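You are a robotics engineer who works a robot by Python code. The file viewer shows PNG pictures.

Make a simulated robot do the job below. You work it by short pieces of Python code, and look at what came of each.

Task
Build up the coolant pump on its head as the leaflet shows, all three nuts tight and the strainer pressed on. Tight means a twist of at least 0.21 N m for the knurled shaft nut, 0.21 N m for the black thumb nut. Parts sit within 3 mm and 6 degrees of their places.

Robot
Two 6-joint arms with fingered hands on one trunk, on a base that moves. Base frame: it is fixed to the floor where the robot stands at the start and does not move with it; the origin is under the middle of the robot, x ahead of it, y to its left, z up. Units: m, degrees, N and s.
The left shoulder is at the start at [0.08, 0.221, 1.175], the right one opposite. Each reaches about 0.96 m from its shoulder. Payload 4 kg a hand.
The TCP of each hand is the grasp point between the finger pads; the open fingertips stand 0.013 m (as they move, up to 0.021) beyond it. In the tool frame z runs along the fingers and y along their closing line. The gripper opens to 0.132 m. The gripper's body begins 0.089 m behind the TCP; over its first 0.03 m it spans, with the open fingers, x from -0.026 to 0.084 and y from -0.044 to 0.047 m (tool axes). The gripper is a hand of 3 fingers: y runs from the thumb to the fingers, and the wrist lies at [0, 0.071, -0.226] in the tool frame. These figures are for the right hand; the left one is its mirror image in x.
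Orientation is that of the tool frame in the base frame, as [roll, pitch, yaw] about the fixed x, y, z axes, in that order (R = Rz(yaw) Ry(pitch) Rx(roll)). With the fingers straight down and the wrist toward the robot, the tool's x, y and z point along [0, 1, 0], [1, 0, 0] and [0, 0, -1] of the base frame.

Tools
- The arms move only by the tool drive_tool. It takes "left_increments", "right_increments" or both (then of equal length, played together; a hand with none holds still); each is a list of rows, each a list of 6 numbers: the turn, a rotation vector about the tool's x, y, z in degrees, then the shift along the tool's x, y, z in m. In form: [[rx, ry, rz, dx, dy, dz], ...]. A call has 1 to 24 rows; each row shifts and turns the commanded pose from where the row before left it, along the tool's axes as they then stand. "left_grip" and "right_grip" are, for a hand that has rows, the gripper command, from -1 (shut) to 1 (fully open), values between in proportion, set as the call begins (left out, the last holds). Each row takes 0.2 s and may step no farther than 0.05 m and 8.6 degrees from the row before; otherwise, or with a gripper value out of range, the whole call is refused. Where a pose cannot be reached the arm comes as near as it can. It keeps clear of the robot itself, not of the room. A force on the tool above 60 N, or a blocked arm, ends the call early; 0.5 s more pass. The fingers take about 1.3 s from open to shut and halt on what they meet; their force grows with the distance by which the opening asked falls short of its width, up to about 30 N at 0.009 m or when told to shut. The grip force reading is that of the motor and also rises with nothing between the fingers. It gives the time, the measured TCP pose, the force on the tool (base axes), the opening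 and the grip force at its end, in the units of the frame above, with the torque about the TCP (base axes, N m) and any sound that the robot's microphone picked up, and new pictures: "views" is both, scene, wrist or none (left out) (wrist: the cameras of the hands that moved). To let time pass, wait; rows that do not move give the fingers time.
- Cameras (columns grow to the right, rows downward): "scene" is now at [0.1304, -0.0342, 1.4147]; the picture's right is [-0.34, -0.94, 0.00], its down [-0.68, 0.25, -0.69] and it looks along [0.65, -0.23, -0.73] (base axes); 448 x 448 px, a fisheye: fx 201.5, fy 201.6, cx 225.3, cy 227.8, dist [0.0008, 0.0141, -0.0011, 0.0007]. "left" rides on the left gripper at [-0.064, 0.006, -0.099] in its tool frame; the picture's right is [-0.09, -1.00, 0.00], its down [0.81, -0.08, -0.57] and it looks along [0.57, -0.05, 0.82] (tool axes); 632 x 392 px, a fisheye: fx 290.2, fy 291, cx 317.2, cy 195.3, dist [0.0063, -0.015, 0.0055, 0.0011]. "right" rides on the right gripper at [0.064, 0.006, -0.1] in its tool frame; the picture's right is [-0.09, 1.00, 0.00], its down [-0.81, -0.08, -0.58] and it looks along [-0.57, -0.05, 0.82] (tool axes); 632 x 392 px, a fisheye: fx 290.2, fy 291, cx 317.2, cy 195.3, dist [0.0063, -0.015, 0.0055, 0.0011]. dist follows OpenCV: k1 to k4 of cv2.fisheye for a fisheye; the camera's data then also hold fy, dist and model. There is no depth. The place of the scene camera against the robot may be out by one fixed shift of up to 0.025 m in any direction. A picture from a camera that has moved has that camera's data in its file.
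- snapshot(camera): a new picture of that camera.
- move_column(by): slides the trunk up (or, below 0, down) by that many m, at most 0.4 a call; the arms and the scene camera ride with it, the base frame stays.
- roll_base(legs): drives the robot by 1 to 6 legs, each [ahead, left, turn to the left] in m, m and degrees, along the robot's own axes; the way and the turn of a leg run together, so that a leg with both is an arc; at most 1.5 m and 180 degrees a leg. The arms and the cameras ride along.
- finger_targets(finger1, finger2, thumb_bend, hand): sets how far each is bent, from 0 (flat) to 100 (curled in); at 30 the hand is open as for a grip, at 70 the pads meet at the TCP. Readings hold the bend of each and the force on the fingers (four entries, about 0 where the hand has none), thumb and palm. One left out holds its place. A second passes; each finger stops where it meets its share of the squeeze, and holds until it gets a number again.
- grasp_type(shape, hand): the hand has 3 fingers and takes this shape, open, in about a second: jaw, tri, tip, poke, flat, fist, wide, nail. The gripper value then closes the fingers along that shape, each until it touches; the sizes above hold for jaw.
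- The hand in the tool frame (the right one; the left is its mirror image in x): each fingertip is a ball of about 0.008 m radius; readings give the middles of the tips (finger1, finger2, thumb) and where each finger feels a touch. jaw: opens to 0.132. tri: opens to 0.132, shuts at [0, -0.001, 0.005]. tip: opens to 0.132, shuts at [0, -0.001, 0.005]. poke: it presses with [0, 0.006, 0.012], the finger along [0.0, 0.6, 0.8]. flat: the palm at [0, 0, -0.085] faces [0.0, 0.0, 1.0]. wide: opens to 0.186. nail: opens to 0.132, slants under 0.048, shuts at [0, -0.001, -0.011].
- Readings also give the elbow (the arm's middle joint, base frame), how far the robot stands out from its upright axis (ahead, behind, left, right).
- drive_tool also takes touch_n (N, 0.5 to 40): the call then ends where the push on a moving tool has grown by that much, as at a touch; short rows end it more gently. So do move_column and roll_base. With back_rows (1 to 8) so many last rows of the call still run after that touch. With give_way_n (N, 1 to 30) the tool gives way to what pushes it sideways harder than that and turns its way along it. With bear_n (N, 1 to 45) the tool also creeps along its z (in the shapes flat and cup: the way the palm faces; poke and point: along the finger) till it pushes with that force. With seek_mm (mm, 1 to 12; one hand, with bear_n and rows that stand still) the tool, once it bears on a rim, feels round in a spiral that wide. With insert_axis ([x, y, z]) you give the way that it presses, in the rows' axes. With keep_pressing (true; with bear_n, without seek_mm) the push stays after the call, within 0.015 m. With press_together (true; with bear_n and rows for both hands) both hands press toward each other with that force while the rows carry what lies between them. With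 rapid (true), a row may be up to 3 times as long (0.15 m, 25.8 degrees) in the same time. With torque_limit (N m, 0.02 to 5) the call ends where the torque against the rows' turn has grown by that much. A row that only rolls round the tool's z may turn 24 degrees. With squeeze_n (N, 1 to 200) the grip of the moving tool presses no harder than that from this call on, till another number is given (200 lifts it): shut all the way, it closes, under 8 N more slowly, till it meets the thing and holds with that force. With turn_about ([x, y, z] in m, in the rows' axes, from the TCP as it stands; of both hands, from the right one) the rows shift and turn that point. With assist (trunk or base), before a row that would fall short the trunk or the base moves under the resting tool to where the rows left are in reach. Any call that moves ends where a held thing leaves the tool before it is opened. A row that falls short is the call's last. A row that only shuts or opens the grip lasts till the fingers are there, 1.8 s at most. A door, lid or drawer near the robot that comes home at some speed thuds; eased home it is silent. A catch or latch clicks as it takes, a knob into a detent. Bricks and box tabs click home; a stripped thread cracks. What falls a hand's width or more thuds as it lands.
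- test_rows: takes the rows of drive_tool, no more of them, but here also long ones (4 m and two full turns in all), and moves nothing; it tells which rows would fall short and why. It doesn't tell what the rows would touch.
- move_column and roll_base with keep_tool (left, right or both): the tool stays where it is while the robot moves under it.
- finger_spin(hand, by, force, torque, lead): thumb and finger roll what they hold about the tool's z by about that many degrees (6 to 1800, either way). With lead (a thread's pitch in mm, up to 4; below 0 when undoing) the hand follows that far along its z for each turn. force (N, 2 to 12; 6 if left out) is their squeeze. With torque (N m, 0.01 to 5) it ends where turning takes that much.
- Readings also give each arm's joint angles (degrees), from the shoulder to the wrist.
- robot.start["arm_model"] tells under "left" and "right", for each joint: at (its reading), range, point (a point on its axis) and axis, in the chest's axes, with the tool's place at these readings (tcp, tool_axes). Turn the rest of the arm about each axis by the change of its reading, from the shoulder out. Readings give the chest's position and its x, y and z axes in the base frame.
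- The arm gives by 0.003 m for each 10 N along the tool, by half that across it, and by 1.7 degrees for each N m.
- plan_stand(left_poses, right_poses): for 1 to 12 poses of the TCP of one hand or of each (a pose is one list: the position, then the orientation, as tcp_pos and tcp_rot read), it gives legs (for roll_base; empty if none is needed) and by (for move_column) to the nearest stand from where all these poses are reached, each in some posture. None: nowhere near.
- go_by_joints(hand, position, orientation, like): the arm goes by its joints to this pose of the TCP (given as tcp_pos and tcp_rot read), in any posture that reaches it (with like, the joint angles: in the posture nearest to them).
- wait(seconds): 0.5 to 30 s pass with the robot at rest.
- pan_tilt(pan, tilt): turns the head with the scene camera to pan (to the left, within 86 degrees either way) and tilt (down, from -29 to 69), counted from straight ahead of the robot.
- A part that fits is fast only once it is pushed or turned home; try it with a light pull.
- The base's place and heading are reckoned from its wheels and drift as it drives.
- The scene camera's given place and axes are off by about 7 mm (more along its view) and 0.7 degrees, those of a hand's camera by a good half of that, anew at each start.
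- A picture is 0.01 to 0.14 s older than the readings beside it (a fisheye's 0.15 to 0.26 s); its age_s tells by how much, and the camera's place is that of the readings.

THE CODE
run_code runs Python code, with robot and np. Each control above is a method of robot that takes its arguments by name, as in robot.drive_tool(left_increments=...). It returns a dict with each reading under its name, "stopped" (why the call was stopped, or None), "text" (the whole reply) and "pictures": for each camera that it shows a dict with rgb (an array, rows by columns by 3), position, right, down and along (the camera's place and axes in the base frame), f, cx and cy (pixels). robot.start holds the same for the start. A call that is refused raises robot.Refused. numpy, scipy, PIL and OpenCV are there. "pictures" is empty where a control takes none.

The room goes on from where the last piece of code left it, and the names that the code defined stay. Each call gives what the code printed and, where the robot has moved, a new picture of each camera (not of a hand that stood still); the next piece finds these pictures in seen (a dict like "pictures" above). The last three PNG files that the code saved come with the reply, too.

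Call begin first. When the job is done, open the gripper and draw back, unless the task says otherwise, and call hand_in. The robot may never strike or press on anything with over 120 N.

Request:
begin()

```text
The code runs in /workdir/runs/start0.
time_s: 0.0
left_tcp_pos: [0.4469, 0.5964, 0.6309]
left_tcp_rot: [159.2, -20.1, 93.8]
left_contact_force: [-0.4, -0.6, -0.4]
left_wrist_torque: [0.02, 0.01, 0.01]
left_gripper_width: 0.132
left_gripper_force: 0.1
left_shape: jaw
left_bend: [30.0, 30.0, 30.0]
left_finger forces: [0.0, 0.1, 0.1, 0.0, 0.0, 0.0]
left_fingertips: [[-0.0116, 0.074, 0.0047], [0.0113, 0.0742, 0.0049], [-0.0001, -0.0744, 0.0045]]
left_joint angles: [39.6, 12.7, 0.0, 89.6, -28.1, -105.2, -39.3]
left_elbow: [0.1735, 0.2983, 0.8181]
right_tcp_pos: [0.2331, -0.2473, 1.2976]
right_tcp_rot: [-179.9, 0.1, 90.0]
right_contact_force: [0.4, 0.1, 0.4]
right_wrist_torque: [-0.02, 0.01, 0.0]
right_gripper_width: 0.1318
right_gripper_force: 0.0
right_shape: jaw
right_bend: [30.0, 30.0, 30.0]
right_finger forces: [0.0, 0.1, 0.1, 0.0, 0.0, 0.0]
right_fingertips: [[0.0122, 0.0739, 0.0054], [-0.0117, 0.0742, 0.005], [0.0006, -0.0754, 0.004]]
right_joint angles: [7.2, 90.5, 0.0, 122.3, 4.8, 107.4, -4.1]
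right_elbow: [0.4522, -0.2692, 1.2147]
trunk travel left (down, up): [-0.427, 0.413]
robot x, y, heading: [-0.0022, 0.0012, -0.0]
stands out: [0.53, 0.29, 0.617, 0.323]
chest position: [0.0027, 0.001, 1.1753]
chest axes: [[1.0, 0.0, -0.0025], [0.0, 1.0, -0.0005], [0.0025, 0.0005, 1.0]]
head pan, tilt: [-19.8, 46.4]
at 0 s; pictures: scene, right, left
```

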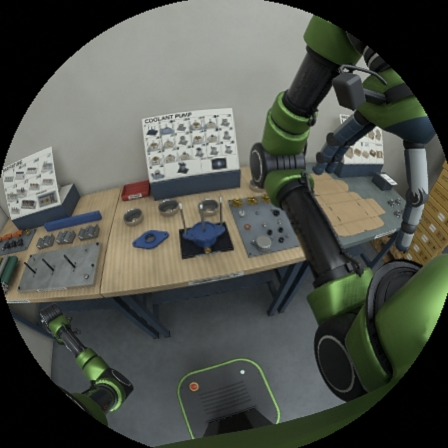

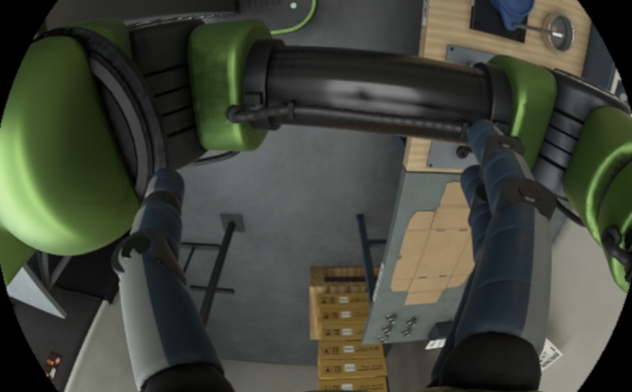

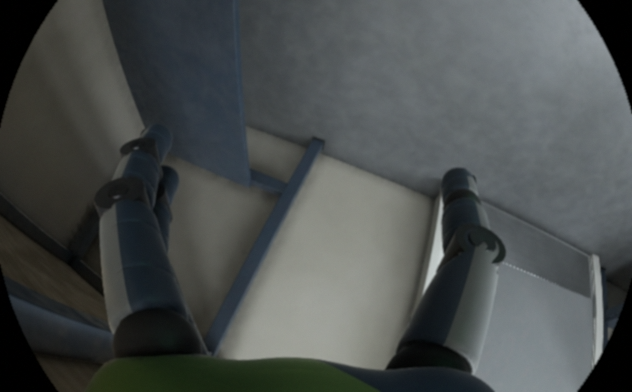

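```python
import numpy as np, cv2, os
from PIL import Image
s=robot.start
print(s.keys())
print(s['arm_model'])
for k,p in s['pictures'].items():
    print(k,{a:(b if a!='rgb' else b.shape) for a,b in p.items()})
im=Image.fromarray(s['pictures']['scene']['rgb'])
im.crop((100,90,320,310)).resize((1100,1100),Image.LANCZOS).save('a.png')
print(os.getcwd())
```

```text
dict_keys(['stopped', 'text', 'time_s', 'left_tcp_pos', 'left_tcp_rot', 'left_contact_force', 'left_wrist_torque', 'left_gripper_width', 'left_gripper_force', 'left_shape', 'left_bend', 'left_finger forces', 'left_fingertips', 'left_joint angles', 'left_elbow', 'right_tcp_pos', 'right_tcp_rot', 'right_contact_force', 'right_wrist_torque', 'right_gripper_width', 'right_gripper_force', 'right_shape', 'right_bend', 'right_finger forces', 'right_fingertips', 'right_joint angles', 'right_elbow', 'trunk travel left (down, up)', 'robot x, y, heading', 'stands out', 'chest position', 'chest axes', 'head pan, tilt', 'pictures', 'arm_model'])
{'left': {'at': [39.64, 12.7, 0.0, 89.6, -28.11, -105.17, -39.26], 'range': [[-107.0, 107.0], [-66.0, 124.0], [0.0, 0.0], [2.0, 147.0], [-164.0, 164.0], [-115.0, 115.0], [-172.0, 172.0]], 'point': [[0.0768, 0.2202, 0.1041], [0.0771, 0.2202, 0.0004], [0.0964, 0.236, -0.1092], [0.17, 0.2966, -0.3568], [0.2586, 0.37, -0.3703], [0.4335, 0.5149, -0.3202], [0.4093, 0.5361, -0.3824]], 'axis': [[-0.0025, -0.0005, 1.0], [0.6379, -0.7701, 0.0012], [0.0, 0.0, 0.0], [0.6379, -0.7701, 0.0012], [-0.7519, -0.6232, -0.2151], [0.6411, -0.615, -0.4591], [0.3452, -0.3033, 0.8882]], 'slides': [False, False, False, False, False, False, False], 'tcp': [0.4432, 0.597, -0.5418], 'tool_axes': [[-0.0626, 0.9368, 0.3442], [0.9392, -0.0613, 0.3378], [0.3375, 0.3445, -0.876]]}, 'right': {'at': [7.17, 90.5, 0.0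, 122.3, 4.82, 107.45, -4.07], 'range': [[-107.0, 107.0], [-66.0, 124.0], [0.0, 0.0], [2.0, 147.0], [-164.0, 164.0], [-115.0, 115.0], [-172.0, 172.0]], 'point': [[0.0768, -0.2215, 0.1038], [0.0771, -0.2214, 0.0002], [0.1887, -0.2355, 0.0015], [0.4487, -0.2682, 0.0423], [0.4213, -0.2649, 0.1548], [0.2958, -0.2493, 0.35], [0.251, -0.2492, 0.2962]], 'axis': [[0.0025, 0.0005, -1.0], [-0.1248, -0.9922, -0.0008], [0.0, 0.0, 0.0], [-0.1248, -0.9922, -0.0008], [-0.5395, 0.0672, 0.8393], [-0.0545, -0.9975, 0.0448], [-0.6398, 0.0004, -0.7686]], 'slides': [False, False, False, False, False, False, False], 'tcp': [0.226, -0.2491, 0.1241], 'tool_axes': [[0.0, 1.0, 0.0005], [1.0, 0.0, 0.0039], [0.0039, 0.0005, -1.0]]}}
scene {'position': array([ 0.1304, -0.0342,  1.4147]), 'right': array([-0.3393, -0.9407,  0.0013]), 'down': array([-0.6831,  0.2454, -0.6878]), 'along': array([ 0.6467, -0.2343, -0.7259]), 'f': 201.5, 'cx': 225.3, 'cy': 227.8, 'fy': 201.6, 'dist': array([ 0.0008,  0.0141, -0.0011,  0.0007]), 'model': 'fisheye', 'age_s': 0.187, 'rgb': (448, 448, 3)}
right {'position': array([ 0.2393, -0.1826,  1.3964]), 'right': array([ 0.9957, -0.0925, -0.0032]), 'down': array([-0.0738, -0.8151,  0.5747]), 'along': array([-0.0556, -0.572 , -0.8184]), 'f': 290.2, 'cx': 317.2, 'cy': 195.3, 'fy': 291.0, 'dist': array([ 0.0063, -0.015 ,  0.0055,  0.0011]), 'model': 'fisheye', 'age_s': 0.199, 'rgb': (392, 632, 3)}
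left {'position': array([0.4236, 0.5036, 0.6966]), 'right': array([-0.9312, -0.0266, -0.3637]), 'down': array([-0.313 ,  0.5698,  0.7598]), 'along': array([ 0.187 ,  0.8213, -0.5389]), 'f': 290.2, 'cx': 317.2, 'cy': 195.3, 'fy': 291.0, 'dist': array([ 0.0063, -0.015 ,  0.0055,  0.0011]), 'model': 'fisheye', 'age_s': 0.211, 'rgb': (392, 632, 3)}
/workdir/runs/start0
at 0 s; pictures: a.png
```

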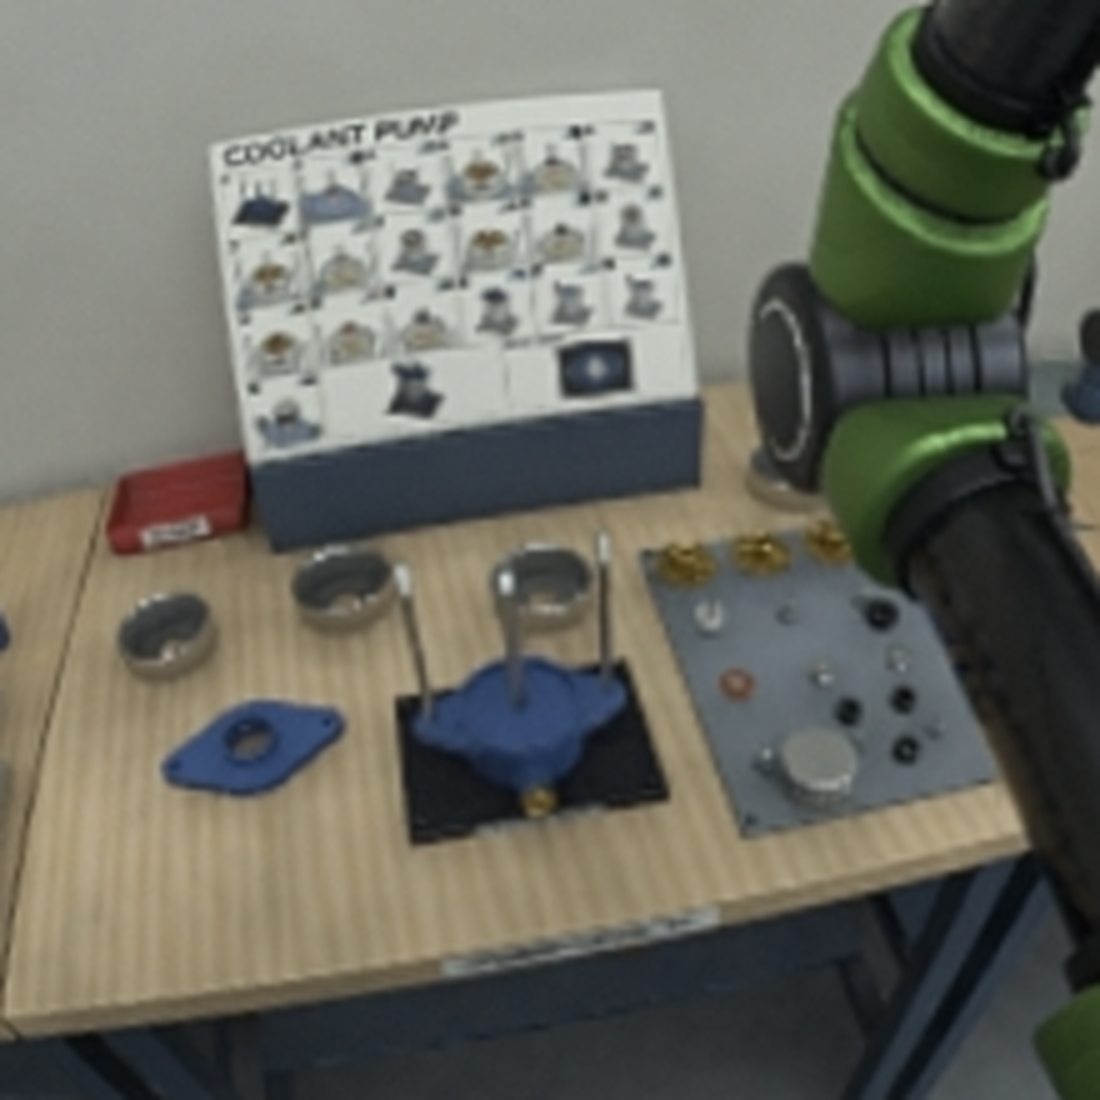

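```python
lib = r'''
import numpy as np, cv2, time, pickle
from PIL import Image, ImageDraw
from scipy.spatial.transform import Rotation as Rot
np.set_printoptions(precision=4, suppress=True, linewidth=160)
def Kof(p): return np.array([[p['f'],0,p['cx']],[0,p.get('fy',p['f']),p['cy']],[0,0,1.]])
def Rcam(p):
    M=np.stack([p['right'],p['down'],p['along']],1)
    u,_,vt=np.linalg.svd(M); return u@vt
def camray(p,uv):
    uv=np.asarray(uv,float).reshape(-1,2)
    x=(uv[:,0]-p['cx'])/p['f']; y=(uv[:,1]-p['cy'])/p['fy']
    td=np.hypot(x,y); th=td.copy(); k=p['dist']
    for _ in range(15):
        t2=th*th
        f=th*(1+k[0]*t2+k[1]*t2**2+k[2]*t2**3+k[3]*t2**4)-td
        th-=f/(1+3*k[0]*t2+5*k[1]*t2**2+7*k[2]*t2**3+9*k[3]*t2**4)
    s=np.sin(th)/np.maximum(td,1e-9)
    return np.stack([x*s,y*s,np.cos(th)],1)
def ray(p,uv):
    d=camray(p,uv)@Rcam(p).T
    return d[0] if np.ndim(uv)==1 else d
def camproj(p,c):
    r=np.hypot(c[...,0],c[...,1]); th=np.arctan2(r,c[...,2]); k=p['dist']; t2=th*th
    td=th*(1+k[0]*t2+k[1]*t2**2+k[2]*t2**3+k[3]*t2**4)
    s=td/np.maximum(r,1e-12)
    return np.stack([p['cx']+p['f']*c[...,0]*s,p['cy']+p['fy']*c[...,1]*s],-1)
def proj(p,X):
    return camproj(p,(np.asarray(X,float)-p['position'])@Rcam(p))
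def onz(p,uv,z):
    d=ray(p,uv); t=(z-p['position'][2])/d[...,2]
    return p['position']+d*(t[...,None] if np.ndim(t) else t)
def tri(obs):
    A=np.zeros((3,3)); b=np.zeros(3)
    for p,uv in obs:
        d=ray(p,uv); M=np.eye(3)-np.outer(d,d); A+=M; b+=M@p['position']
    X=np.linalg.solve(A,b)
    return X,[np.round(proj(p,X)-np.array(uv),1) for p,uv in obs]
def remap(p,X,interp=cv2.INTER_CUBIC):
    uv=proj(p,X).astype(np.float32)
    return cv2.remap(p['rgb'],uv[...,0],uv[...,1],interp)
def save(a,name):
    Image.fromarray(np.ascontiguousarray(a)).save(name)
def crop(p,box,scale,name=None,grid=0,marks=None,gain=1.0):
    x0,y0,x1,y1=box
    a=p['rgb'] if isinstance(p,dict) else p
    if gain!=1.0: a=(255*(a/255.)**(1/gain)).astype(np.uint8)
    im=Image.fromarray(a).crop(box).resize((int((x1-x0)*scale),int((y1-y0)*scale)),Image.BICUBIC)
    d=ImageDraw.Draw(im)
    if grid:
        for x in range((x0//grid+1)*grid,x1,grid):
            X=(x-x0+.5)*scale; d.line([X,0,X,8],fill=(255,255,0)); d.text((X+2,8),str(x),fill=(255,255,0))
            for y in range((y0//grid+1)*grid,y1,grid):
                Y=(y-y0+.5)*scale; d.line([X-2,Y,X+2,Y],fill=(255,255,0)); d.line([X,Y-2,X,Y+2],fill=(255,255,0))
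        for y in range((y0//grid+1)*grid,y1,grid):
            Y=(y-y0+.5)*scale; d.line([0,Y,8,Y],fill=(255,255,0)); d.text((10,Y-5),str(y),fill=(255,255,0))
    if marks is not None:
        for m in np.asarray(marks).reshape(-1,2):
            X=(m[0]-x0+.5)*scale; Y=(m[1]-y0+.5)*scale
            d.ellipse([X-1.5,Y-1.5,X+1.5,Y+1.5],fill=(255,0,255))
    if name: im.save(name)
    return np.array(im)
def top(p,xr,yr,z,res=0.0005,name=None,grid=0.02):
    # top view: up = +x, left = +y
    xs=np.arange(xr[1],xr[0],-res); ys=np.arange(yr[1],yr[0],-res)
    X=np.stack(list(np.meshgrid(xs,ys,indexing='ij'))+[np.full((len(xs),len(ys)),z)],-1)
    im=Image.fromarray(remap(p,X)); d=ImageDraw.Draw(im)
    if grid:
        gx=np.arange(np.ceil(xr[0]/grid)*grid,xr[1],grid); gy=np.arange(np.ceil(yr[0]/grid)*grid,yr[1],grid)
        for x in gx:
            Y=(xr[1]-x)/res; d.text((2,Y-5),'%.3f'%x,fill=(255,255,0))
            for y in gy:
                XX=(yr[1]-y)/res; d.line([XX-2,Y,XX+2,Y],fill=(255,0,255)); d.line([XX,Y-2,XX,Y+2],fill=(255,0,255))
        for y in gy:
            d.text(((yr[1]-y)/res-14,2),'%.3f'%y,fill=(255,255,0))
    if name: im.save(name)
    return np.array(im)
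def Rrpy(rpy): return Rot.from_euler('xyz',rpy,degrees=True).as_matrix()
def rpyR(R): return Rot.from_matrix(R).as_euler('xyz',degrees=True)
def Raxes(z,y):
    z=np.array(z,float); z/=np.linalg.norm(z); y=np.array(y,float); y-=z*(y@z); y/=np.linalg.norm(y)
    return np.stack([np.cross(y,z),y,z],1)
def Rdown(yaw):
    a=np.radians(yaw); return Raxes([0,0,-1],[np.cos(a),np.sin(a),0])
def rows_between(p0,R0,p1,R1,step=0.04,ang=7.5,n=None):
    p0=np.array(p0,float); p1=np.array(p1,float)
    rv=Rot.from_matrix(R0.T@R1).as_rotvec()
    if n is None: n=max(1,int(np.ceil(np.linalg.norm(p1-p0)/step-1e-9)),int(np.ceil(np.degrees(np.linalg.norm(rv))/ang-1e-9)))
    rows=[]; R=R0.copy(); dR=Rot.from_rotvec(rv/n).as_matrix()
    for i in range(n):
        rows.append([float(v) for v in list(np.degrees(rv/n))+list(R.T@(p1-p0)/n)])
        R=R@dR
    return rows
'''
open('lib.py','w').write(lib); exec(lib)
ps=s['pictures']['scene']; pr=s['pictures']['right']
print(tri([(ps,(208.5,207)),(pr,(559,33))]))
crop(pr,(400,0,632,200),5,'a.png',grid=20)
crop(ps,(100,170,320,310),5,'b.png',grid=20)
```

```text
(array([ 0.727 , -0.1765,  0.8971]), [array([-0.7, -1. ]), array([-2. ,  0.2])])
at 0 s; pictures: a.png, b.png
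```

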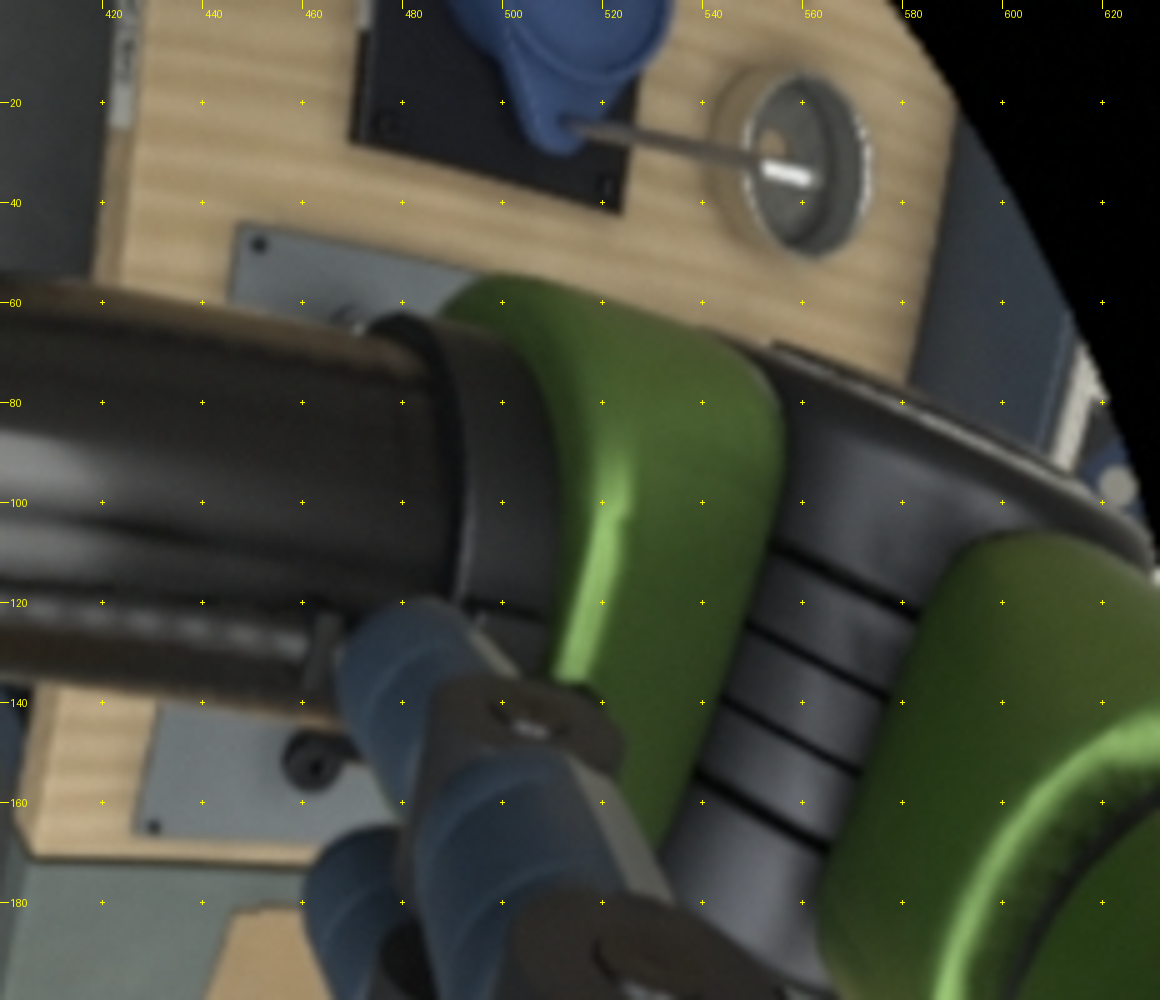

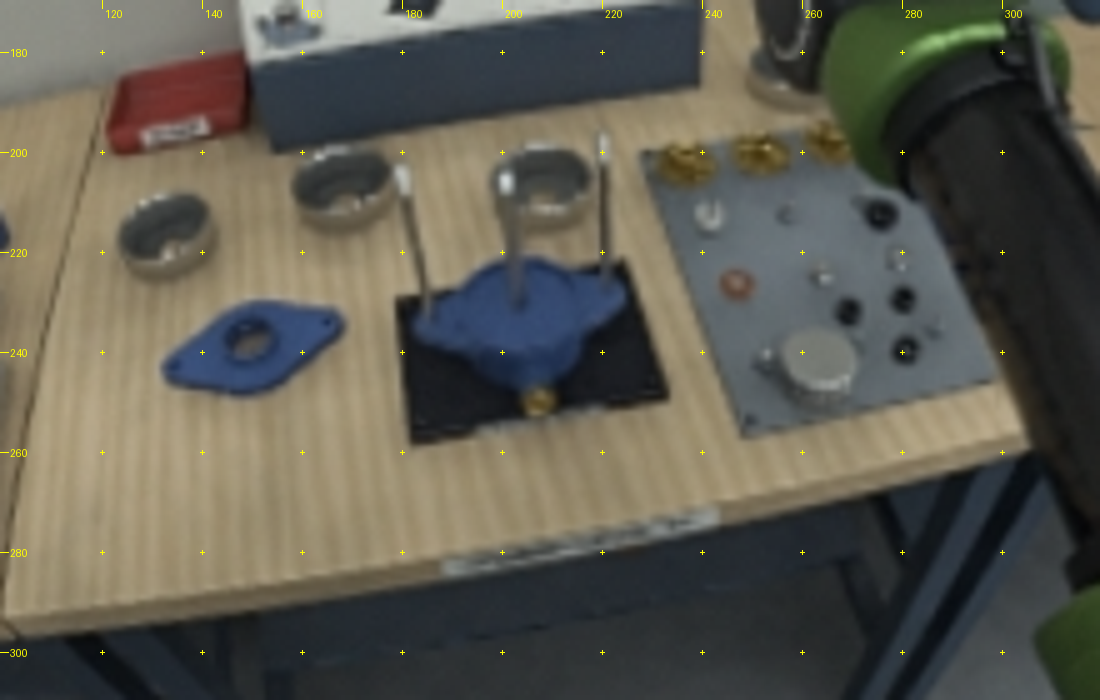

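```python
print(tri([(ps,(233.5,249.5)),(pr,(469.5,28))]))
print(tri([(ps,(249.5,254)),(pr,(451.5,48.5))]))
print(tri([(ps,(220.3,196)),(pr,(563,36))]))
top(ps,(0.3,1.0),(-0.7,0.5),0.87,0.001,'a.png',0.05)
for uv in [(154,199.5),(239,186.5)]: print(onz(ps,uv,0.87))
print(s['text'])
```

```text
(array([ 0.5175, -0.2014,  0.8668]), [array([-0.8, -0.8]), array([-1.9,  0.7])])
(array([ 0.4795, -0.2445,  0.8682]), [array([-0.8, -0.7]), array([-1.7,  0.8])])
(array([ 0.5858, -0.1812,  1.0511]), [array([-0.6, -0.9]), array([-2. ,  0.2])])
[0.8919 0.0349 0.87  ]
[ 0.846  -0.3617  0.87  ]
time_s: 0.0
left_tcp_pos: [0.4469, 0.5964, 0.6309]
left_tcp_rot: [159.2, -20.1, 93.8]
left_contact_force: [-0.4, -0.6, -0.4]
left_wrist_torque: [0.02, 0.01, 0.01]
left_gripper_width: 0.132
left_gripper_force: 0.1
left_shape: jaw
left_bend: [30.0, 30.0, 30.0]
left_finger forces: [0.0, 0.1, 0.1, 0.0, 0.0, 0.0]
left_fingertips: [[-0.0116, 0.074, 0.0047], [0.0113, 0.0742, 0.0049], [-0.0001, -0.0744, 0.0045]]
left_joint angles: [39.6, 12.7, 0.0, 89.6, -28.1, -105.2, -39.3]
left_elbow: [0.1735, 0.2983, 0.8181]
right_tcp_pos: [0.2331, -0.2473, 1.2976]
right_tcp_rot: [-179.9, 0.1, 90.0]
right_contact_force: [0.4, 0.1, 0.4]
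right_wrist_torque: [-0.02, 0.01, 0.0]
right_gripper_width: 0.1318
right_gripper_force: 0.0
right_shape: jaw
right_bend: [30.0, 30.0, 30.0]
right_finger forces: [0.0, 0.1, 0.1, 0.0, 0.0, 0.0]
right_fingertips: [[0.0122, 0.0739, 0.0054], [-0.0117, 0.0742, 0.005], [0.0006, -0.0754, 0.004]]
right_joint angles: [7.2, 90.5, 0.0, 122.3, 4.8, 107.4, -4.1]
right_elbow: [0.4522, -0.2692, 1.2147]
trunk travel left (down, up): [-0.427, 0.413]
robot x, y, heading: [-0.0022, 0.0012, -0.0]
stands out: [0.53, 0.29, 0.617, 0.323]
chest position: [0.0027, 0.001, 1.1753]
chest axes: [[1.0, 0.0, -0.0025], [0.0, 1.0, -0.0005], [0.0025, 0.0005, 1.0]]
head pan, tilt: [-19.8, 46.4]
at 0 s; pictures: a.png
```

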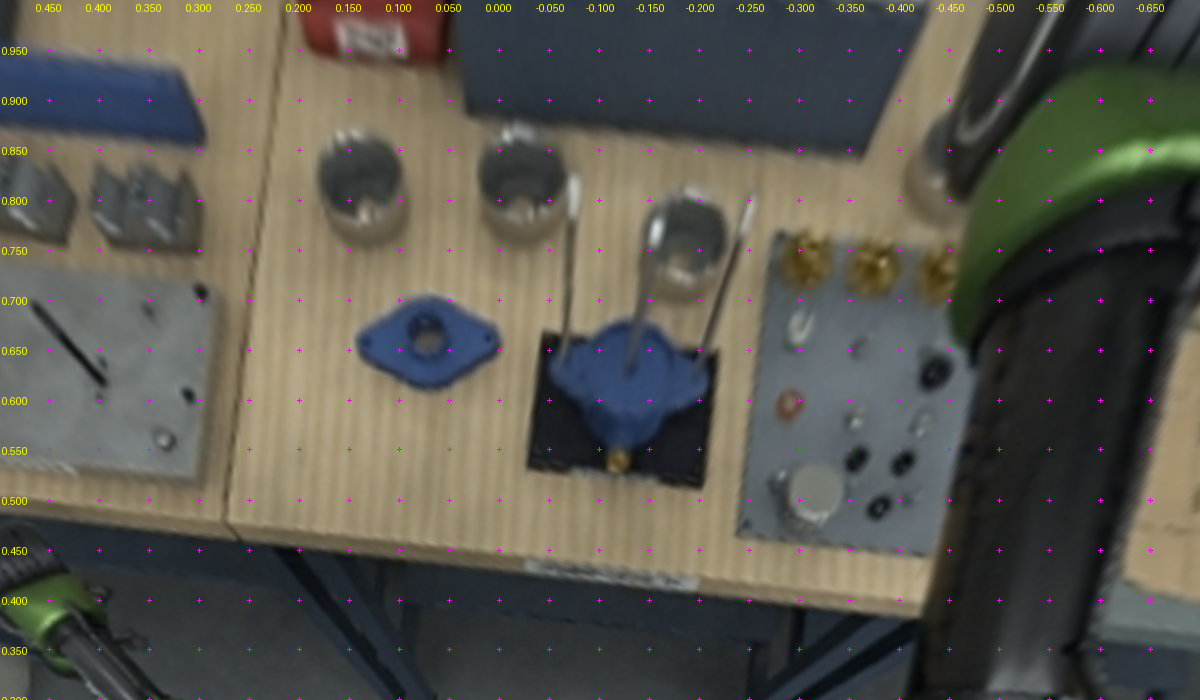

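```python
lib2 = r'''
AM=robot.start['arm_model']
def fk(hand,q,st=None,chest=None):
    m=AM[hand]; R=np.eye(3); t=np.zeros(3); pts=[]
    for i in range(7):
        a=np.array(m['axis'][i]); P=np.array(m['point'][i])
        pts.append(R@P+t)
        if np.linalg.norm(a)<.5: continue
        Ri=Rot.from_rotvec(a/np.linalg.norm(a)*np.radians(q[i]-m['at'][i])).as_matrix()
        t=t+R@(P-Ri@P); R=R@Ri
    p=R@np.array(m['tcp'])+t; Rt=R@np.array(m['tool_axes']).T
    st=st or S['last']
    C=np.array(st['chest axes']).T; c=np.array(st['chest position']) if chest is None else np.array(chest)
    return C@p+c, C@Rt, np.array(pts)@C.T+c
from scipy.optimize import least_squares
def ik(hand,p,R,q0,chest=None):
    m=AM[hand]; idx=[0,1,3,4,5,6]; lo=np.array(m['range'])[idx,0]; hi=np.array(m['range'])[idx,1]
    def full(x):
        q=np.zeros(7); q[idx]=x; return q
    def f(x):
        pp,RR,_=fk(hand,full(x),chest=chest)
        return np.r_[(pp-p)*1000,Rot.from_matrix(RR.T@R).as_rotvec()*200]
    r=least_squares(f,np.clip(np.array(q0,float)[idx],lo+.01,hi-.01),bounds=(lo,hi),max_nfev=60)
    return full(r.x),np.linalg.norm(r.fun)
S={'last':robot.start,'cmd':{}}
def upd(r):
    if 'right_tcp_pos' in r or 'left_tcp_pos' in r:
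        d=dict(S['last']); d.update(r); S['last']=d
    return r
def pose(h):
    r=S['last']; return np.array(r[h+'_tcp_pos']),Rrpy(r[h+'_tcp_rot'])
def show(h='right',r=None):
    r=r or S['last']
    print(h[0],'t',r['time_s'],'pos',r[h+'_tcp_pos'],'rot',r[h+'_tcp_rot'],'F',r[h+'_contact_force'],'T',r[h+'_wrist_torque'],'w',r[h+'_gripper_width'],'gf',r[h+'_gripper_force'],'ff',r[h+'_finger forces'][:3],'q',r[h+'_joint angles'],'stop',r['stopped'])
def snap(c):
    return robot.snapshot(camera=c)['pictures'][c]
'''
open('lib2.py','w').write(lib2); exec(lib2)
for h in ['left','right']:
    print(fk(h,s[h+'_joint angles']))
import itertools
for dz in [0.0,0.15,0.3,0.4]:
  for P in [(0.59,-0.12,1.1),(0.59,-0.12,0.95),(0.5,-0.4,0.87),(0.73,-0.35,0.87),(0.78,0.12,0.88)]:
    q,e=ik('right',np.array(P),Rdown(0),s['right_joint angles'],chest=[0.0027,0.001,1.175+dz])
    print(dz,P,q.round(0),round(e,1))
```

```text
(array([0.4447, 0.5973, 0.632 ]), array([[-0.0605,  0.9401,  0.3353],
       [ 0.9373, -0.0619,  0.3431],
       [ 0.3432,  0.3351, -0.8774]]), array([[0.0798, 0.2213, 1.2791],
       [0.0798, 0.2212, 1.1754],
       [0.0988, 0.2369, 1.0657],
       [0.1719, 0.2974, 0.8179],
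       [0.2605, 0.3707, 0.8042],
       [0.4356, 0.5155, 0.8538],
       [0.4112, 0.5366, 0.7916]]))
(array([ 0.2288, -0.248 ,  1.299 ]), array([[ 0.0005,  1.    ,  0.0006],
       [ 1.    , -0.0005,  0.0006],
       [ 0.0006,  0.0006, -1.    ]]), array([[ 0.0798, -0.2204,  1.279 ],
       [ 0.0798, -0.2204,  1.1754],
       [ 0.1914, -0.2346,  1.1764],
       [ 0.4515, -0.2674,  1.2166],
       [ 0.4244, -0.264 ,  1.3292],
       [ 0.2994, -0.2482,  1.5247],
       [ 0.2544, -0.2481,  1.471 ]]))
0.0 (0.59, -0.12, 1.1) [  6.  50.   0. 103. -68. 115. -63.] 236.8
0.0 (0.59, -0.12, 0.95) [  -8.   16.    0.  119. -155.  115. -149.] 225.2
0.0 (0.5, -0.4, 0.87) [ 20.   4.   0. 126. 151. 115. 134.] 187.9
0.0 (0.73, -0.35, 0.87) [  8.  82.   0.   2. 164. 115. 164.] 46.3
0.0 (0.78, 0.12, 0.88) [ -24.   80.    0.   12. -163.  110. -153.] 80.6
0.15 (0.59, -0.12, 1.1) [  -8.   16.    0.  119. -155.  115. -149.] 225.2
0.15 (0.59, -0.12, 0.95) [  -9.   15.    0.  102. -164.  115. -158.] 162.8
0.15 (0.5, -0.4, 0.87) [ 22.   6.   0. 105. 160. 115. 144.] 124.4
0.15 (0.73, -0.35, 0.87) [  8.  63.   0.  19. 164. 115. 166.] 44.6
0.15 (0.78, 0.12, 0.88) [ -24.   69.    0.   12. -164.   97. -157.] 97.8
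0.3 (0.59, -0.12, 1.1) [  -9.   15.    0.  102. -164.  115. -158.] 162.8
0.3 (0.59, -0.12, 0.95) [  -7.   59.    0.    8. -164.  115. -167.] 53.6
0.3 (0.5, -0.4, 0.87) [ 21.  22.   0.  62. 164. 115. 154.] 42.1
0.3 (0.73, -0.35, 0.87) [  8.  55.   0.  13. 164.  93. 171.] 79.0
0.3 (0.78, 0.12, 0.88) [ -24.   58.    0.   12. -164.   80. -160.] 135.3
0.4 (0.59, -0.12, 1.1) [  -9.   24.    0.   76. -164.  115. -161.] 114.5
0.4 (0.59, -0.12, 0.95) [  -7.   37.    0.   38. -164.  114. -167.] 36.8
0.4 (0.5, -0.4, 0.87) [ 19.  31.   0.  35. 164. 103. 161.] 12.7
0.4 (0.73, -0.35, 0.87) [  8.  48.   0.  12. 164.  79. 172.] 113.9
0.4 (0.78, 0.12, 0.88) [ -24.   51.    0.   12. -164.   70. -162.] 172.8
at 0 s; pictures: none, as the robot has not moved
```

```python
lib3 = r'''
def iks(hand,p,R,chest=None):
    out=[]
    sg=1 if hand=='right' else -1
    for q4,q5,q6 in [(0,-50,0),(0,50,0),(0,-50,150),(0,-50,-150),(90,60,0),(-90,60,0),(90,-60,0),(-90,-60,0),(0,50,150),(0,50,-150),(150,50,0),(-150,50,0)]:
        q,e=ik(hand,np.array(p,float),R,[0,30,0,70,q4,q5,q6],chest)
        if e<1 and not any(np.abs(q-o).max()<2 for o in out): out.append(q)
    return out
'''
open('lib3.py','w').write(lib3); exec(lib3)
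t0=time.time()
for dz in [0.1,0.3]:
  for yaw in [180,135,90,-90,-135]:
    for P in [(0.59,-0.12,1.1),(0.5,-0.4,0.87)]:
        print(dz,yaw,P,[q.round(0).tolist() for q in iks('right',P,Rdown(yaw),[0.0027,0.001,1.175+dz])])
print(time.time()-t0)
```

```text
0.1 180 (0.59, -0.12, 1.1) []
0.1 180 (0.5, -0.4, 0.87) [[27.0, 10.0, 0.0, 119.0, 17.0, -92.0, 159.0], [27.0, 10.0, 0.0, 119.0, -163.0, 92.0, -21.0]]
0.1 135 (0.59, -0.12, 1.1) []
0.1 135 (0.5, -0.4, 0.87) [[19.0, 10.0, 0.0, 119.0, -16.0, -91.0, -160.0], [19.0, 10.0, 0.0, 119.0, 164.0, 91.0, 20.0]]
0.1 90 (0.59, -0.12, 1.1) []
0.1 90 (0.5, -0.4, 0.87) [[15.0, 15.0, 0.0, 111.0, -41.0, -109.0, -124.0], [15.0, 15.0, 0.0, 111.0, 139.0, 109.0, 56.0]]
0.1 -90 (0.59, -0.12, 1.1) []
0.1 -90 (0.5, -0.4, 0.87) []
0.1 -135 (0.59, -0.12, 1.1) []
0.1 -135 (0.5, -0.4, 0.87) [[32.0, 16.0, 0.0, 111.0, 42.0, -110.0, 124.0], [32.0, 16.0, 0.0, 111.0, -138.0, 110.0, -56.0]]
0.3 180 (0.59, -0.12, 1.1) [[-13.0, 20.0, 0.0, 110.0, -8.0, -91.0, -170.0]]
0.3 180 (0.5, -0.4, 0.87) [[27.0, 2.0, 0.0, 94.0, 20.0, -60.0, 148.0], [27.0, 2.0, 0.0, 94.0, -160.0, 60.0, -32.0]]
0.3 135 (0.59, -0.12, 1.1) [[-18.0, 24.0, 0.0, 103.0, -36.0, -103.0, -133.0], [-18.0, 24.0, 0.0, 103.0, 144.0, 103.0, 47.0]]
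0.3 135 (0.5, -0.4, 0.87) [[19.0, 2.0, 0.0, 94.0, -19.0, -60.0, -150.0], [19.0, 2.0, 0.0, 94.0, 161.0, 60.0, 30.0]]
0.3 90 (0.59, -0.12, 1.1) []
0.3 90 (0.5, -0.4, 0.87) [[15.0, 8.0, 0.0, 86.0, -39.0, -84.0, -104.0], [15.0, 8.0, 0.0, 86.0, 141.0, 84.0, 76.0]]
0.3 -90 (0.59, -0.12, 1.1) [[-3.0, 28.0, 0.0, 97.0, 45.0, -114.0, 116.0], [-3.0, 28.0, 0.0, 97.0, -135.0, 114.0, -64.0]]
0.3 -90 (0.5, -0.4, 0.87) [[31.0, 17.0, 0.0, 74.0, 36.0, -110.0, 66.0], [31.0, 17.0, 0.0, 74.0, -144.0, 110.0, -114.0]]
0.3 -135 (0.59, -0.12, 1.1) [[-6.0, 22.0, 0.0, 107.0, 24.0, -95.0, 151.0], [-6.0, 22.0, 0.0, 107.0, -156.0, 95.0, -29.0]]
0.3 -135 (0.5, -0.4, 0.87) [[32.0, 8.0, 0.0, 86.0, 39.0, -85.0, 103.0], [32.0, 8.0, 0.0, 86.0, -141.0, 85.0, -77.0]]
18.321515798568726
at 0 s; pictures: none, as the robot has not moved
```

```python
lib4 = r'''
def cmdpose(h):
    if h in S['cmd']:
        p,R=S['cmd'][h]; pm,Rm=pose(h)
        if np.linalg.norm(p-pm)<0.02 and np.degrees(np.linalg.norm(Rot.from_matrix(R.T@Rm).as_rotvec()))<4: return p.copy(),R.copy()
    return pose(h)
def drive(h,rows,grip=None,**kw):
    a={h+'_increments':rows}
    if grip is not None: a[h+'_grip']=float(grip)
    r=upd(robot.drive_tool(**a,**kw)); return r
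def goto(h,p=None,R=None,step=0.04,ang=7.5,grip=None,test=True,quiet=False,n=None,**kw):
    p0,R0=pose(h)
    p=p0 if p is None else np.array(p,float); R=R0 if R is None else R
    rows=rows_between(p0,R0,p,R,step,ang,n)
    r=None
    for i in range(0,len(rows),24):
        r=drive(h,rows[i:i+24],grip,**kw)
        if r['stopped']: break
    if not quiet: show(h)
    return r
def trial(h,p,R=None):
    p0,R0=pose(h); R=R0 if R is None else R
    r=robot.test_rows(**{h+'_increments':rows_between(p0,R0,p,R,0.1,20)}); print(r['text']); return r
'''
open('lib4.py','w').write(lib4); exec(lib4)
p,R=pose('left')
trial('left',p+[-0.15,0.02,0.0])
```

```text
every row is in reach
left fingertips at the last pose, as now bent (base frame): [[0.368, 0.603, 0.647], [0.366, 0.626, 0.655], [0.226, 0.623, 0.602]]
at 0 s; pictures: scene
```

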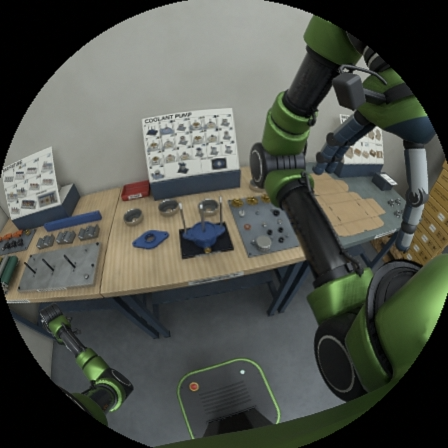

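```python
r=goto('left',p+[-0.15,0.02,0.0])
if not r['stopped']:
    r=upd(robot.move_column(by=0.36)); print(r['text'])
```

```text
l t 2.1 pos [0.2964, 0.617, 0.6295] rot [159.4, -20.0, 93.6] F [-0.1, 0.0, 0.7] T [0.01, 0.01, -0.03] w 0.132 gf 0.1 ff [0.1, 0.0, 0.0] q [56.7, -0.3, 0.0, 105.6, -27.7, -100.1, -55.7] stop None
time_s: 7.1
left_tcp_pos: [0.2973, 0.6184, 0.9901]
left_tcp_rot: [159.4, -20.0, 93.6]
left_contact_force: [0.0, -0.6, -0.6]
left_wrist_torque: [-0.03, 0.02, 0.0]
left_gripper_width: 0.132
left_gripper_force: 0.0
left_shape: jaw
left_bend: [30.0, 30.0, 30.0]
left_finger forces: [0.0, 0.0, 0.1, 0.1, 0.0, 0.0]
left_fingertips: [[-0.0116, 0.074, 0.0047], [0.0113, 0.0742, 0.0049], [-0.0001, -0.0744, 0.0045]]
left_joint angles: [56.7, -0.3, 0.0, 105.8, -27.7, -100.2, -55.8]
left_elbow: [0.1009, 0.2486, 1.1563]
right_tcp_pos: [0.2334, -0.2482, 1.6568]
right_tcp_rot: [-179.9, 0.1, 90.0]
right_contact_force: [0.7, -0.2, -0.3]
right_wrist_torque: [0.03, -0.02, 0.0]
right_gripper_width: 0.1318
right_gripper_force: 0.0
right_shape: jaw
right_bend: [30.0, 30.0, 30.0]
right_finger forces: [0.1, 0.0, 0.0, 0.0, 0.1, 0.0]
right_fingertips: [[0.0122, 0.0739, 0.0054], [-0.0117, 0.0742, 0.005], [0.0006, -0.0754, 0.004]]
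right_joint angles: [7.2, 90.6, 0.0, 122.1, 4.8, 107.5, -4.0]
right_elbow: [0.4492, -0.2683, 1.5733]
trunk travel left (down, up): [-0.787, 0.053]
robot x, y, heading: [-0.0022, 0.0012, -0.0]
stands out: [0.53, 0.29, 0.636, 0.323]
chest position: [0.003, 0.0002, 1.5325]
chest axes: [[1.0, 0.0, -0.0021], [0.0, 1.0, -0.0004], [0.0021, 0.0004, 1.0]]
head pan, tilt: [-19.8, 46.4]
at 7 s; pictures: scene, right, left
```

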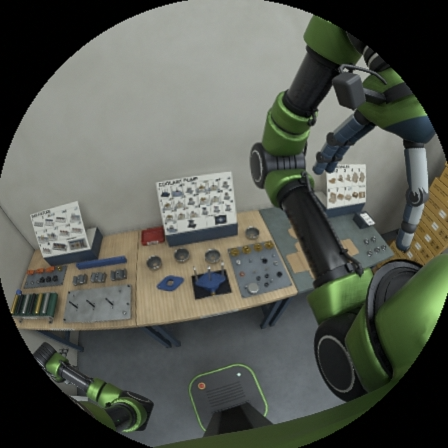

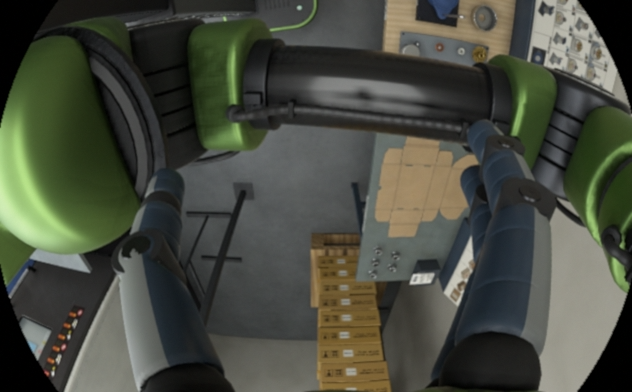

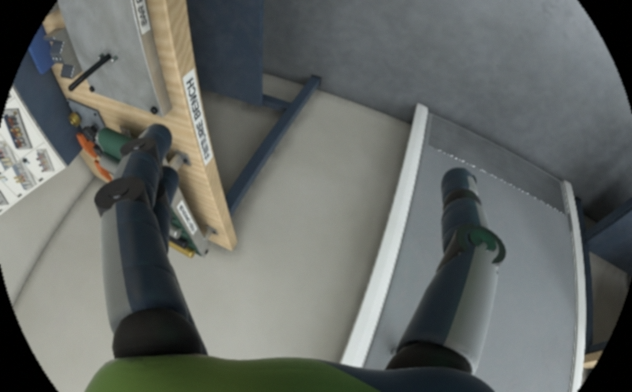

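```python
ps2=seen['scene']
crop(ps,(130,95,260,205),7,'a.png',grid=10)
crop(ps2,(145,160,255,260),8,'b.png',grid=10)
for yaw in [100,120,135]:
    print(yaw,[q.round(0).tolist() for q in iks('right',(0.5,-0.35,1.2),Rdown(yaw))])
```

```text
100 []
120 [[10.0, 17.0, 0.0, 124.0, -31.0, -109.0, -149.0], [10.0, 17.0, 0.0, 124.0, 148.0, 109.0, 31.0]]
135 [[12.0, 15.0, 0.0, 126.0, -21.0, -105.0, -159.0], [12.0, 15.0, 0.0, 126.0, 159.0, 105.0, 21.0]]
at 7 s; pictures: a.png, b.png
```

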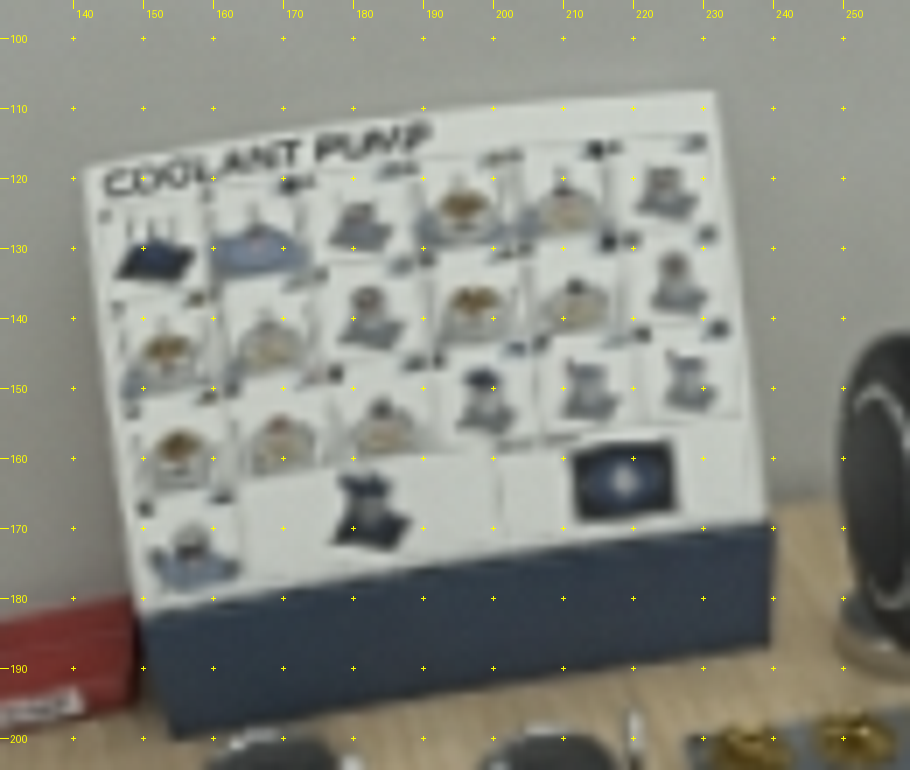

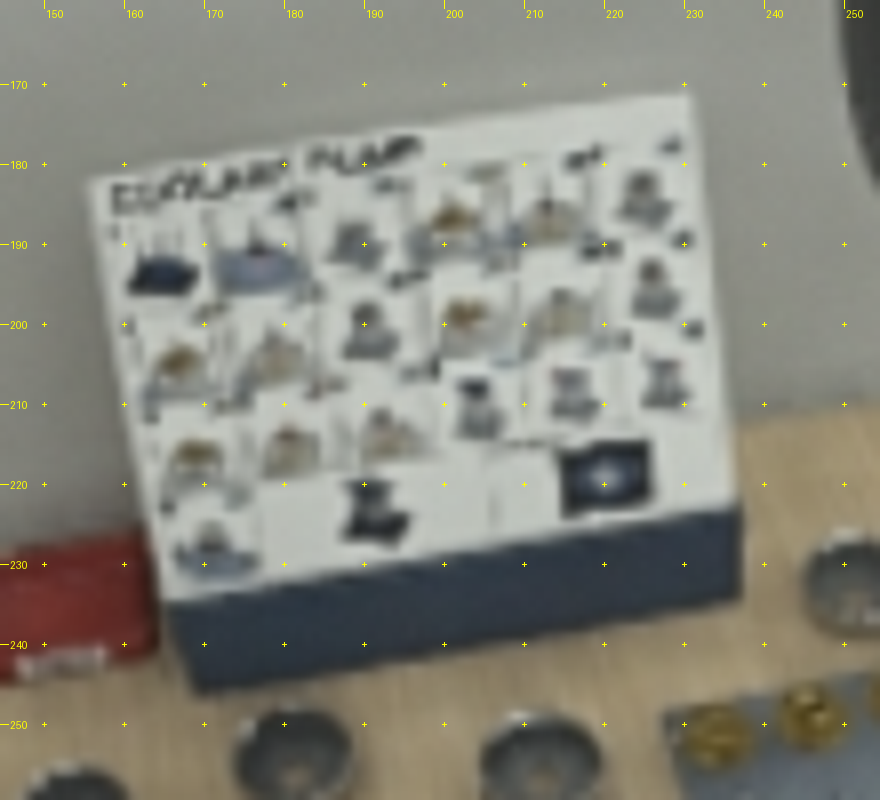

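```python
LC=[]
for a,b in [((141.3,118.3),(155.3,181.7)),((231.8,107.5),(231,171.3)),((239.3,168.8),(237,222.8)),((149.5,182.5),(165,234.8)),((154,200),(168.7,246.3))]:
    X,e=tri([(ps,a),(ps2,b)]); LC.append(X); print(X,e)
r=upd(robot.go_by_joints(hand='right',position=[0.5,-0.35,1.2],orientation=rpyR(Rdown(125)).tolist(),like=[10,17,0,124,-28,-108,-152]))
show()
```

```text
[1.0979 0.0212 1.1964] [array([ 0.2, -0. ]), array([-0.1,  0. ])]
[ 1.0359 -0.3942  1.2004] [array([0.2, 0. ]), array([-0.2, -0. ])]
[ 0.8886 -0.3797  0.9401] [array([0.3, 0. ]), array([-0.3, -0. ])]
[0.9462 0.0387 0.9312] [array([ 0., -0.]), array([-0.,  0.])]
[0.9391 0.0391 0.8333] [array([ 0.1, -0. ]), array([-0.1,  0. ])]
r t 15.4 pos [0.5005, -0.3489, 1.1999] rot [179.9, 0.2, -145.1] F [0.7, 0.1, 0.5] T [0.0, -0.01, -0.01] w 0.1318 gf 0.1 ff [0.0, 0.0, 0.0] q [10.8, 16.0, 0.0, 125.2, -28.0, -108.0, -152.4] stop None
at 15 s; pictures: scene, right
```

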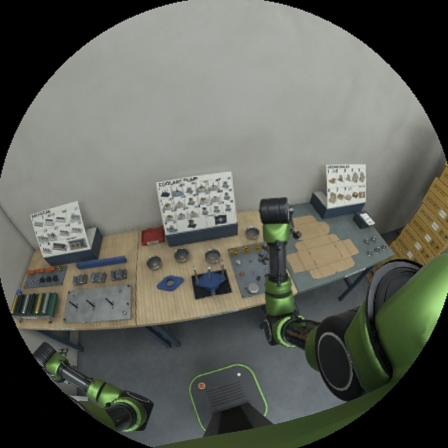

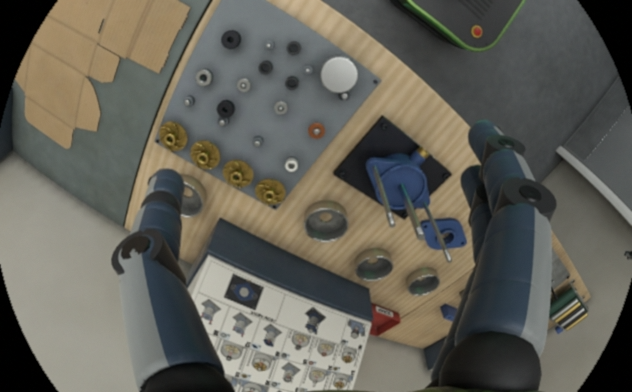

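```python
lib5 = r'''
def camtool(h):
    p=robot.start['pictures'][h]; P=np.array(robot.start[h+'_tcp_pos']); R=Rrpy(robot.start[h+'_tcp_rot'])
    return R.T@(p['position']-P), R.T@Rcam(p)
CT={h:camtool(h) for h in ['left','right']}
def campose(h,pos,along,right):
    a=np.array(along,float); a/=np.linalg.norm(a); r=np.array(right,float); r-=a*(r@a); r/=np.linalg.norm(r)
    Rc=np.stack([r,np.cross(a,r),a],1); t,Rt=CT[h]
    R=Rc@Rt.T
    return np.array(pos)-R@t,R
PICS={}
def keep(name,cam='right'):
    p=snap(cam); p['tcp']=pose(cam) if cam!='scene' else None; PICS[name]=p; return p
'''
open('lib5.py','w').write(lib5); exec(lib5)
print(CT)
o1=keep('o1')
n=np.array([-0.86,0.11,0.5]); n/=np.linalg.norm(n)
C=np.array([0.97,-0.175,1.08])
P,R=campose('right',C+0.32*n,-n,[0.115,0.99,0])
print(P,rpyR(R)); trial('right',P,R)
```

```text
{'left': (array([-0.0629,  0.0055, -0.0974]), array([[-0.0919,  0.8145,  0.5728],
       [-0.9958, -0.0752, -0.0529],
       [-0.    , -0.5752,  0.818 ]])), 'right': (array([ 0.0645,  0.006 , -0.0989]), array([[-0.0924, -0.816 , -0.5705],
       [ 0.9957, -0.0748, -0.0543],
       [ 0.0016, -0.5731,  0.8195]]))}
[ 0.7948 -0.1525  1.1777] [-177.3006   24.9239  178.8597]
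every row is in reach
right fingertips at the last pose, as now bent (base frame): [[0.788, -0.079, 1.164], [0.81, -0.08, 1.174], [0.793, -0.228, 1.176]]
at 15 s; pictures: scene
```

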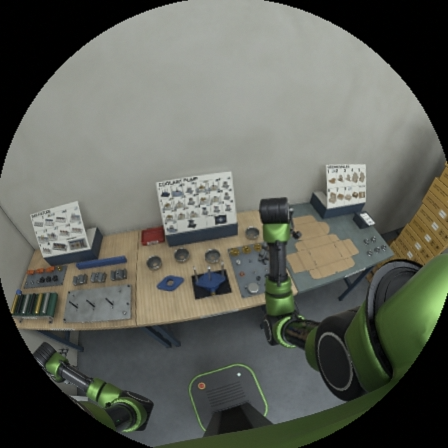

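```python
goto('right',P,R)
l1=keep('l1')
crop(l1['rgb'][::-1,::-1].copy(),(0,0,632,392),2,'a.png')
```

```text
r t 18.0 pos [0.7939, -0.1524, 1.1761] rot [-177.1, 24.9, 179.1] F [1.2, 0.7, 0.3] T [-0.05, 0.04, 0.01] w 0.1318 gf 0.1 ff [0.0, 0.0, 0.0] q [-13.7, 47.0, 0.0, 61.6, -47.7, -95.3, -75.9] stop None
at 18 s; pictures: scene, right, a.png
```

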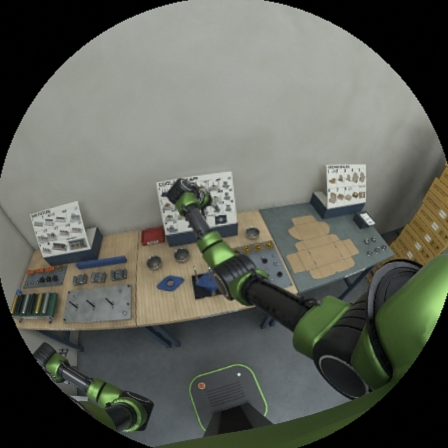

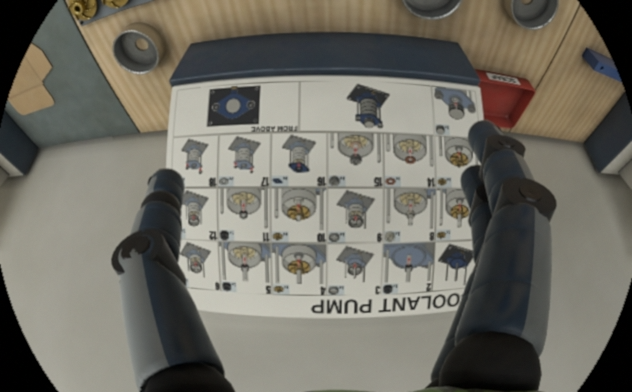

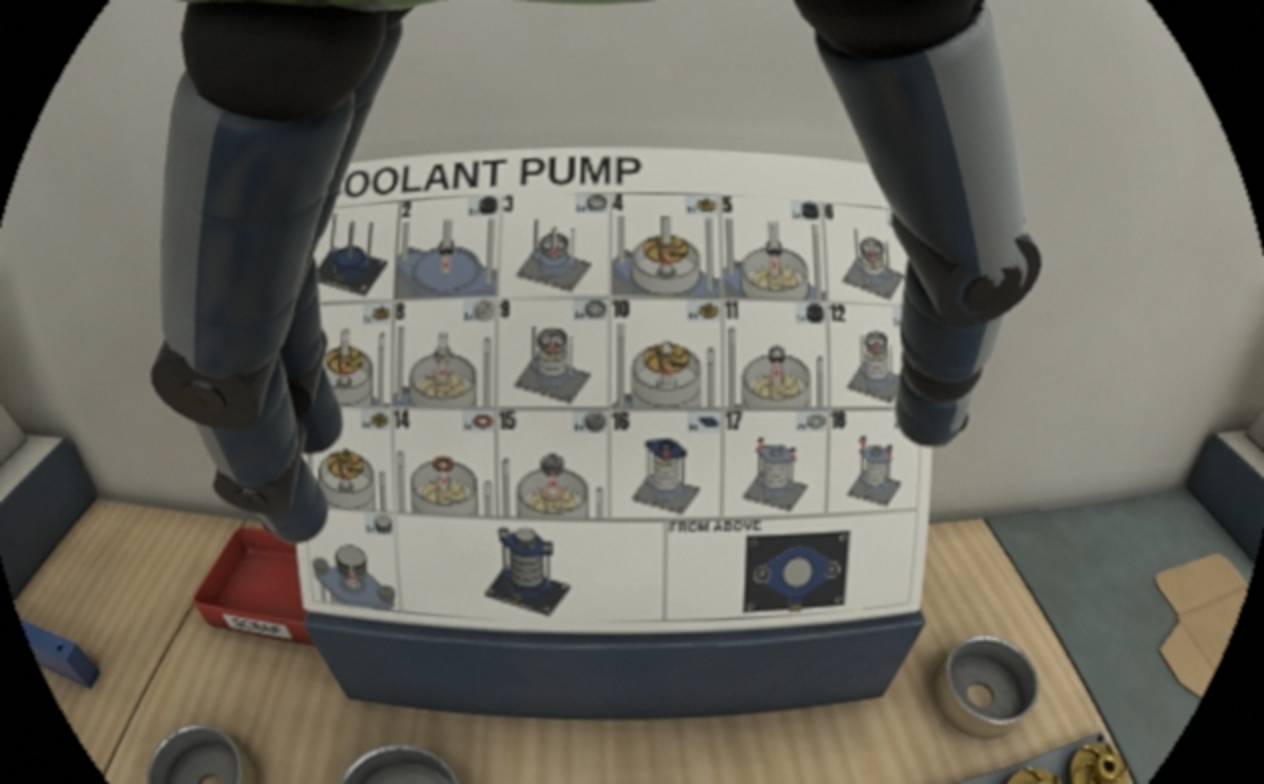

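```python
crop(o1,(170,200,400,392),5,'a.png',grid=10)
crop(l1,(150,30,500,330),3.4,'b.png',grid=20)
```

```text
at 18 s; pictures: a.png, b.png
```

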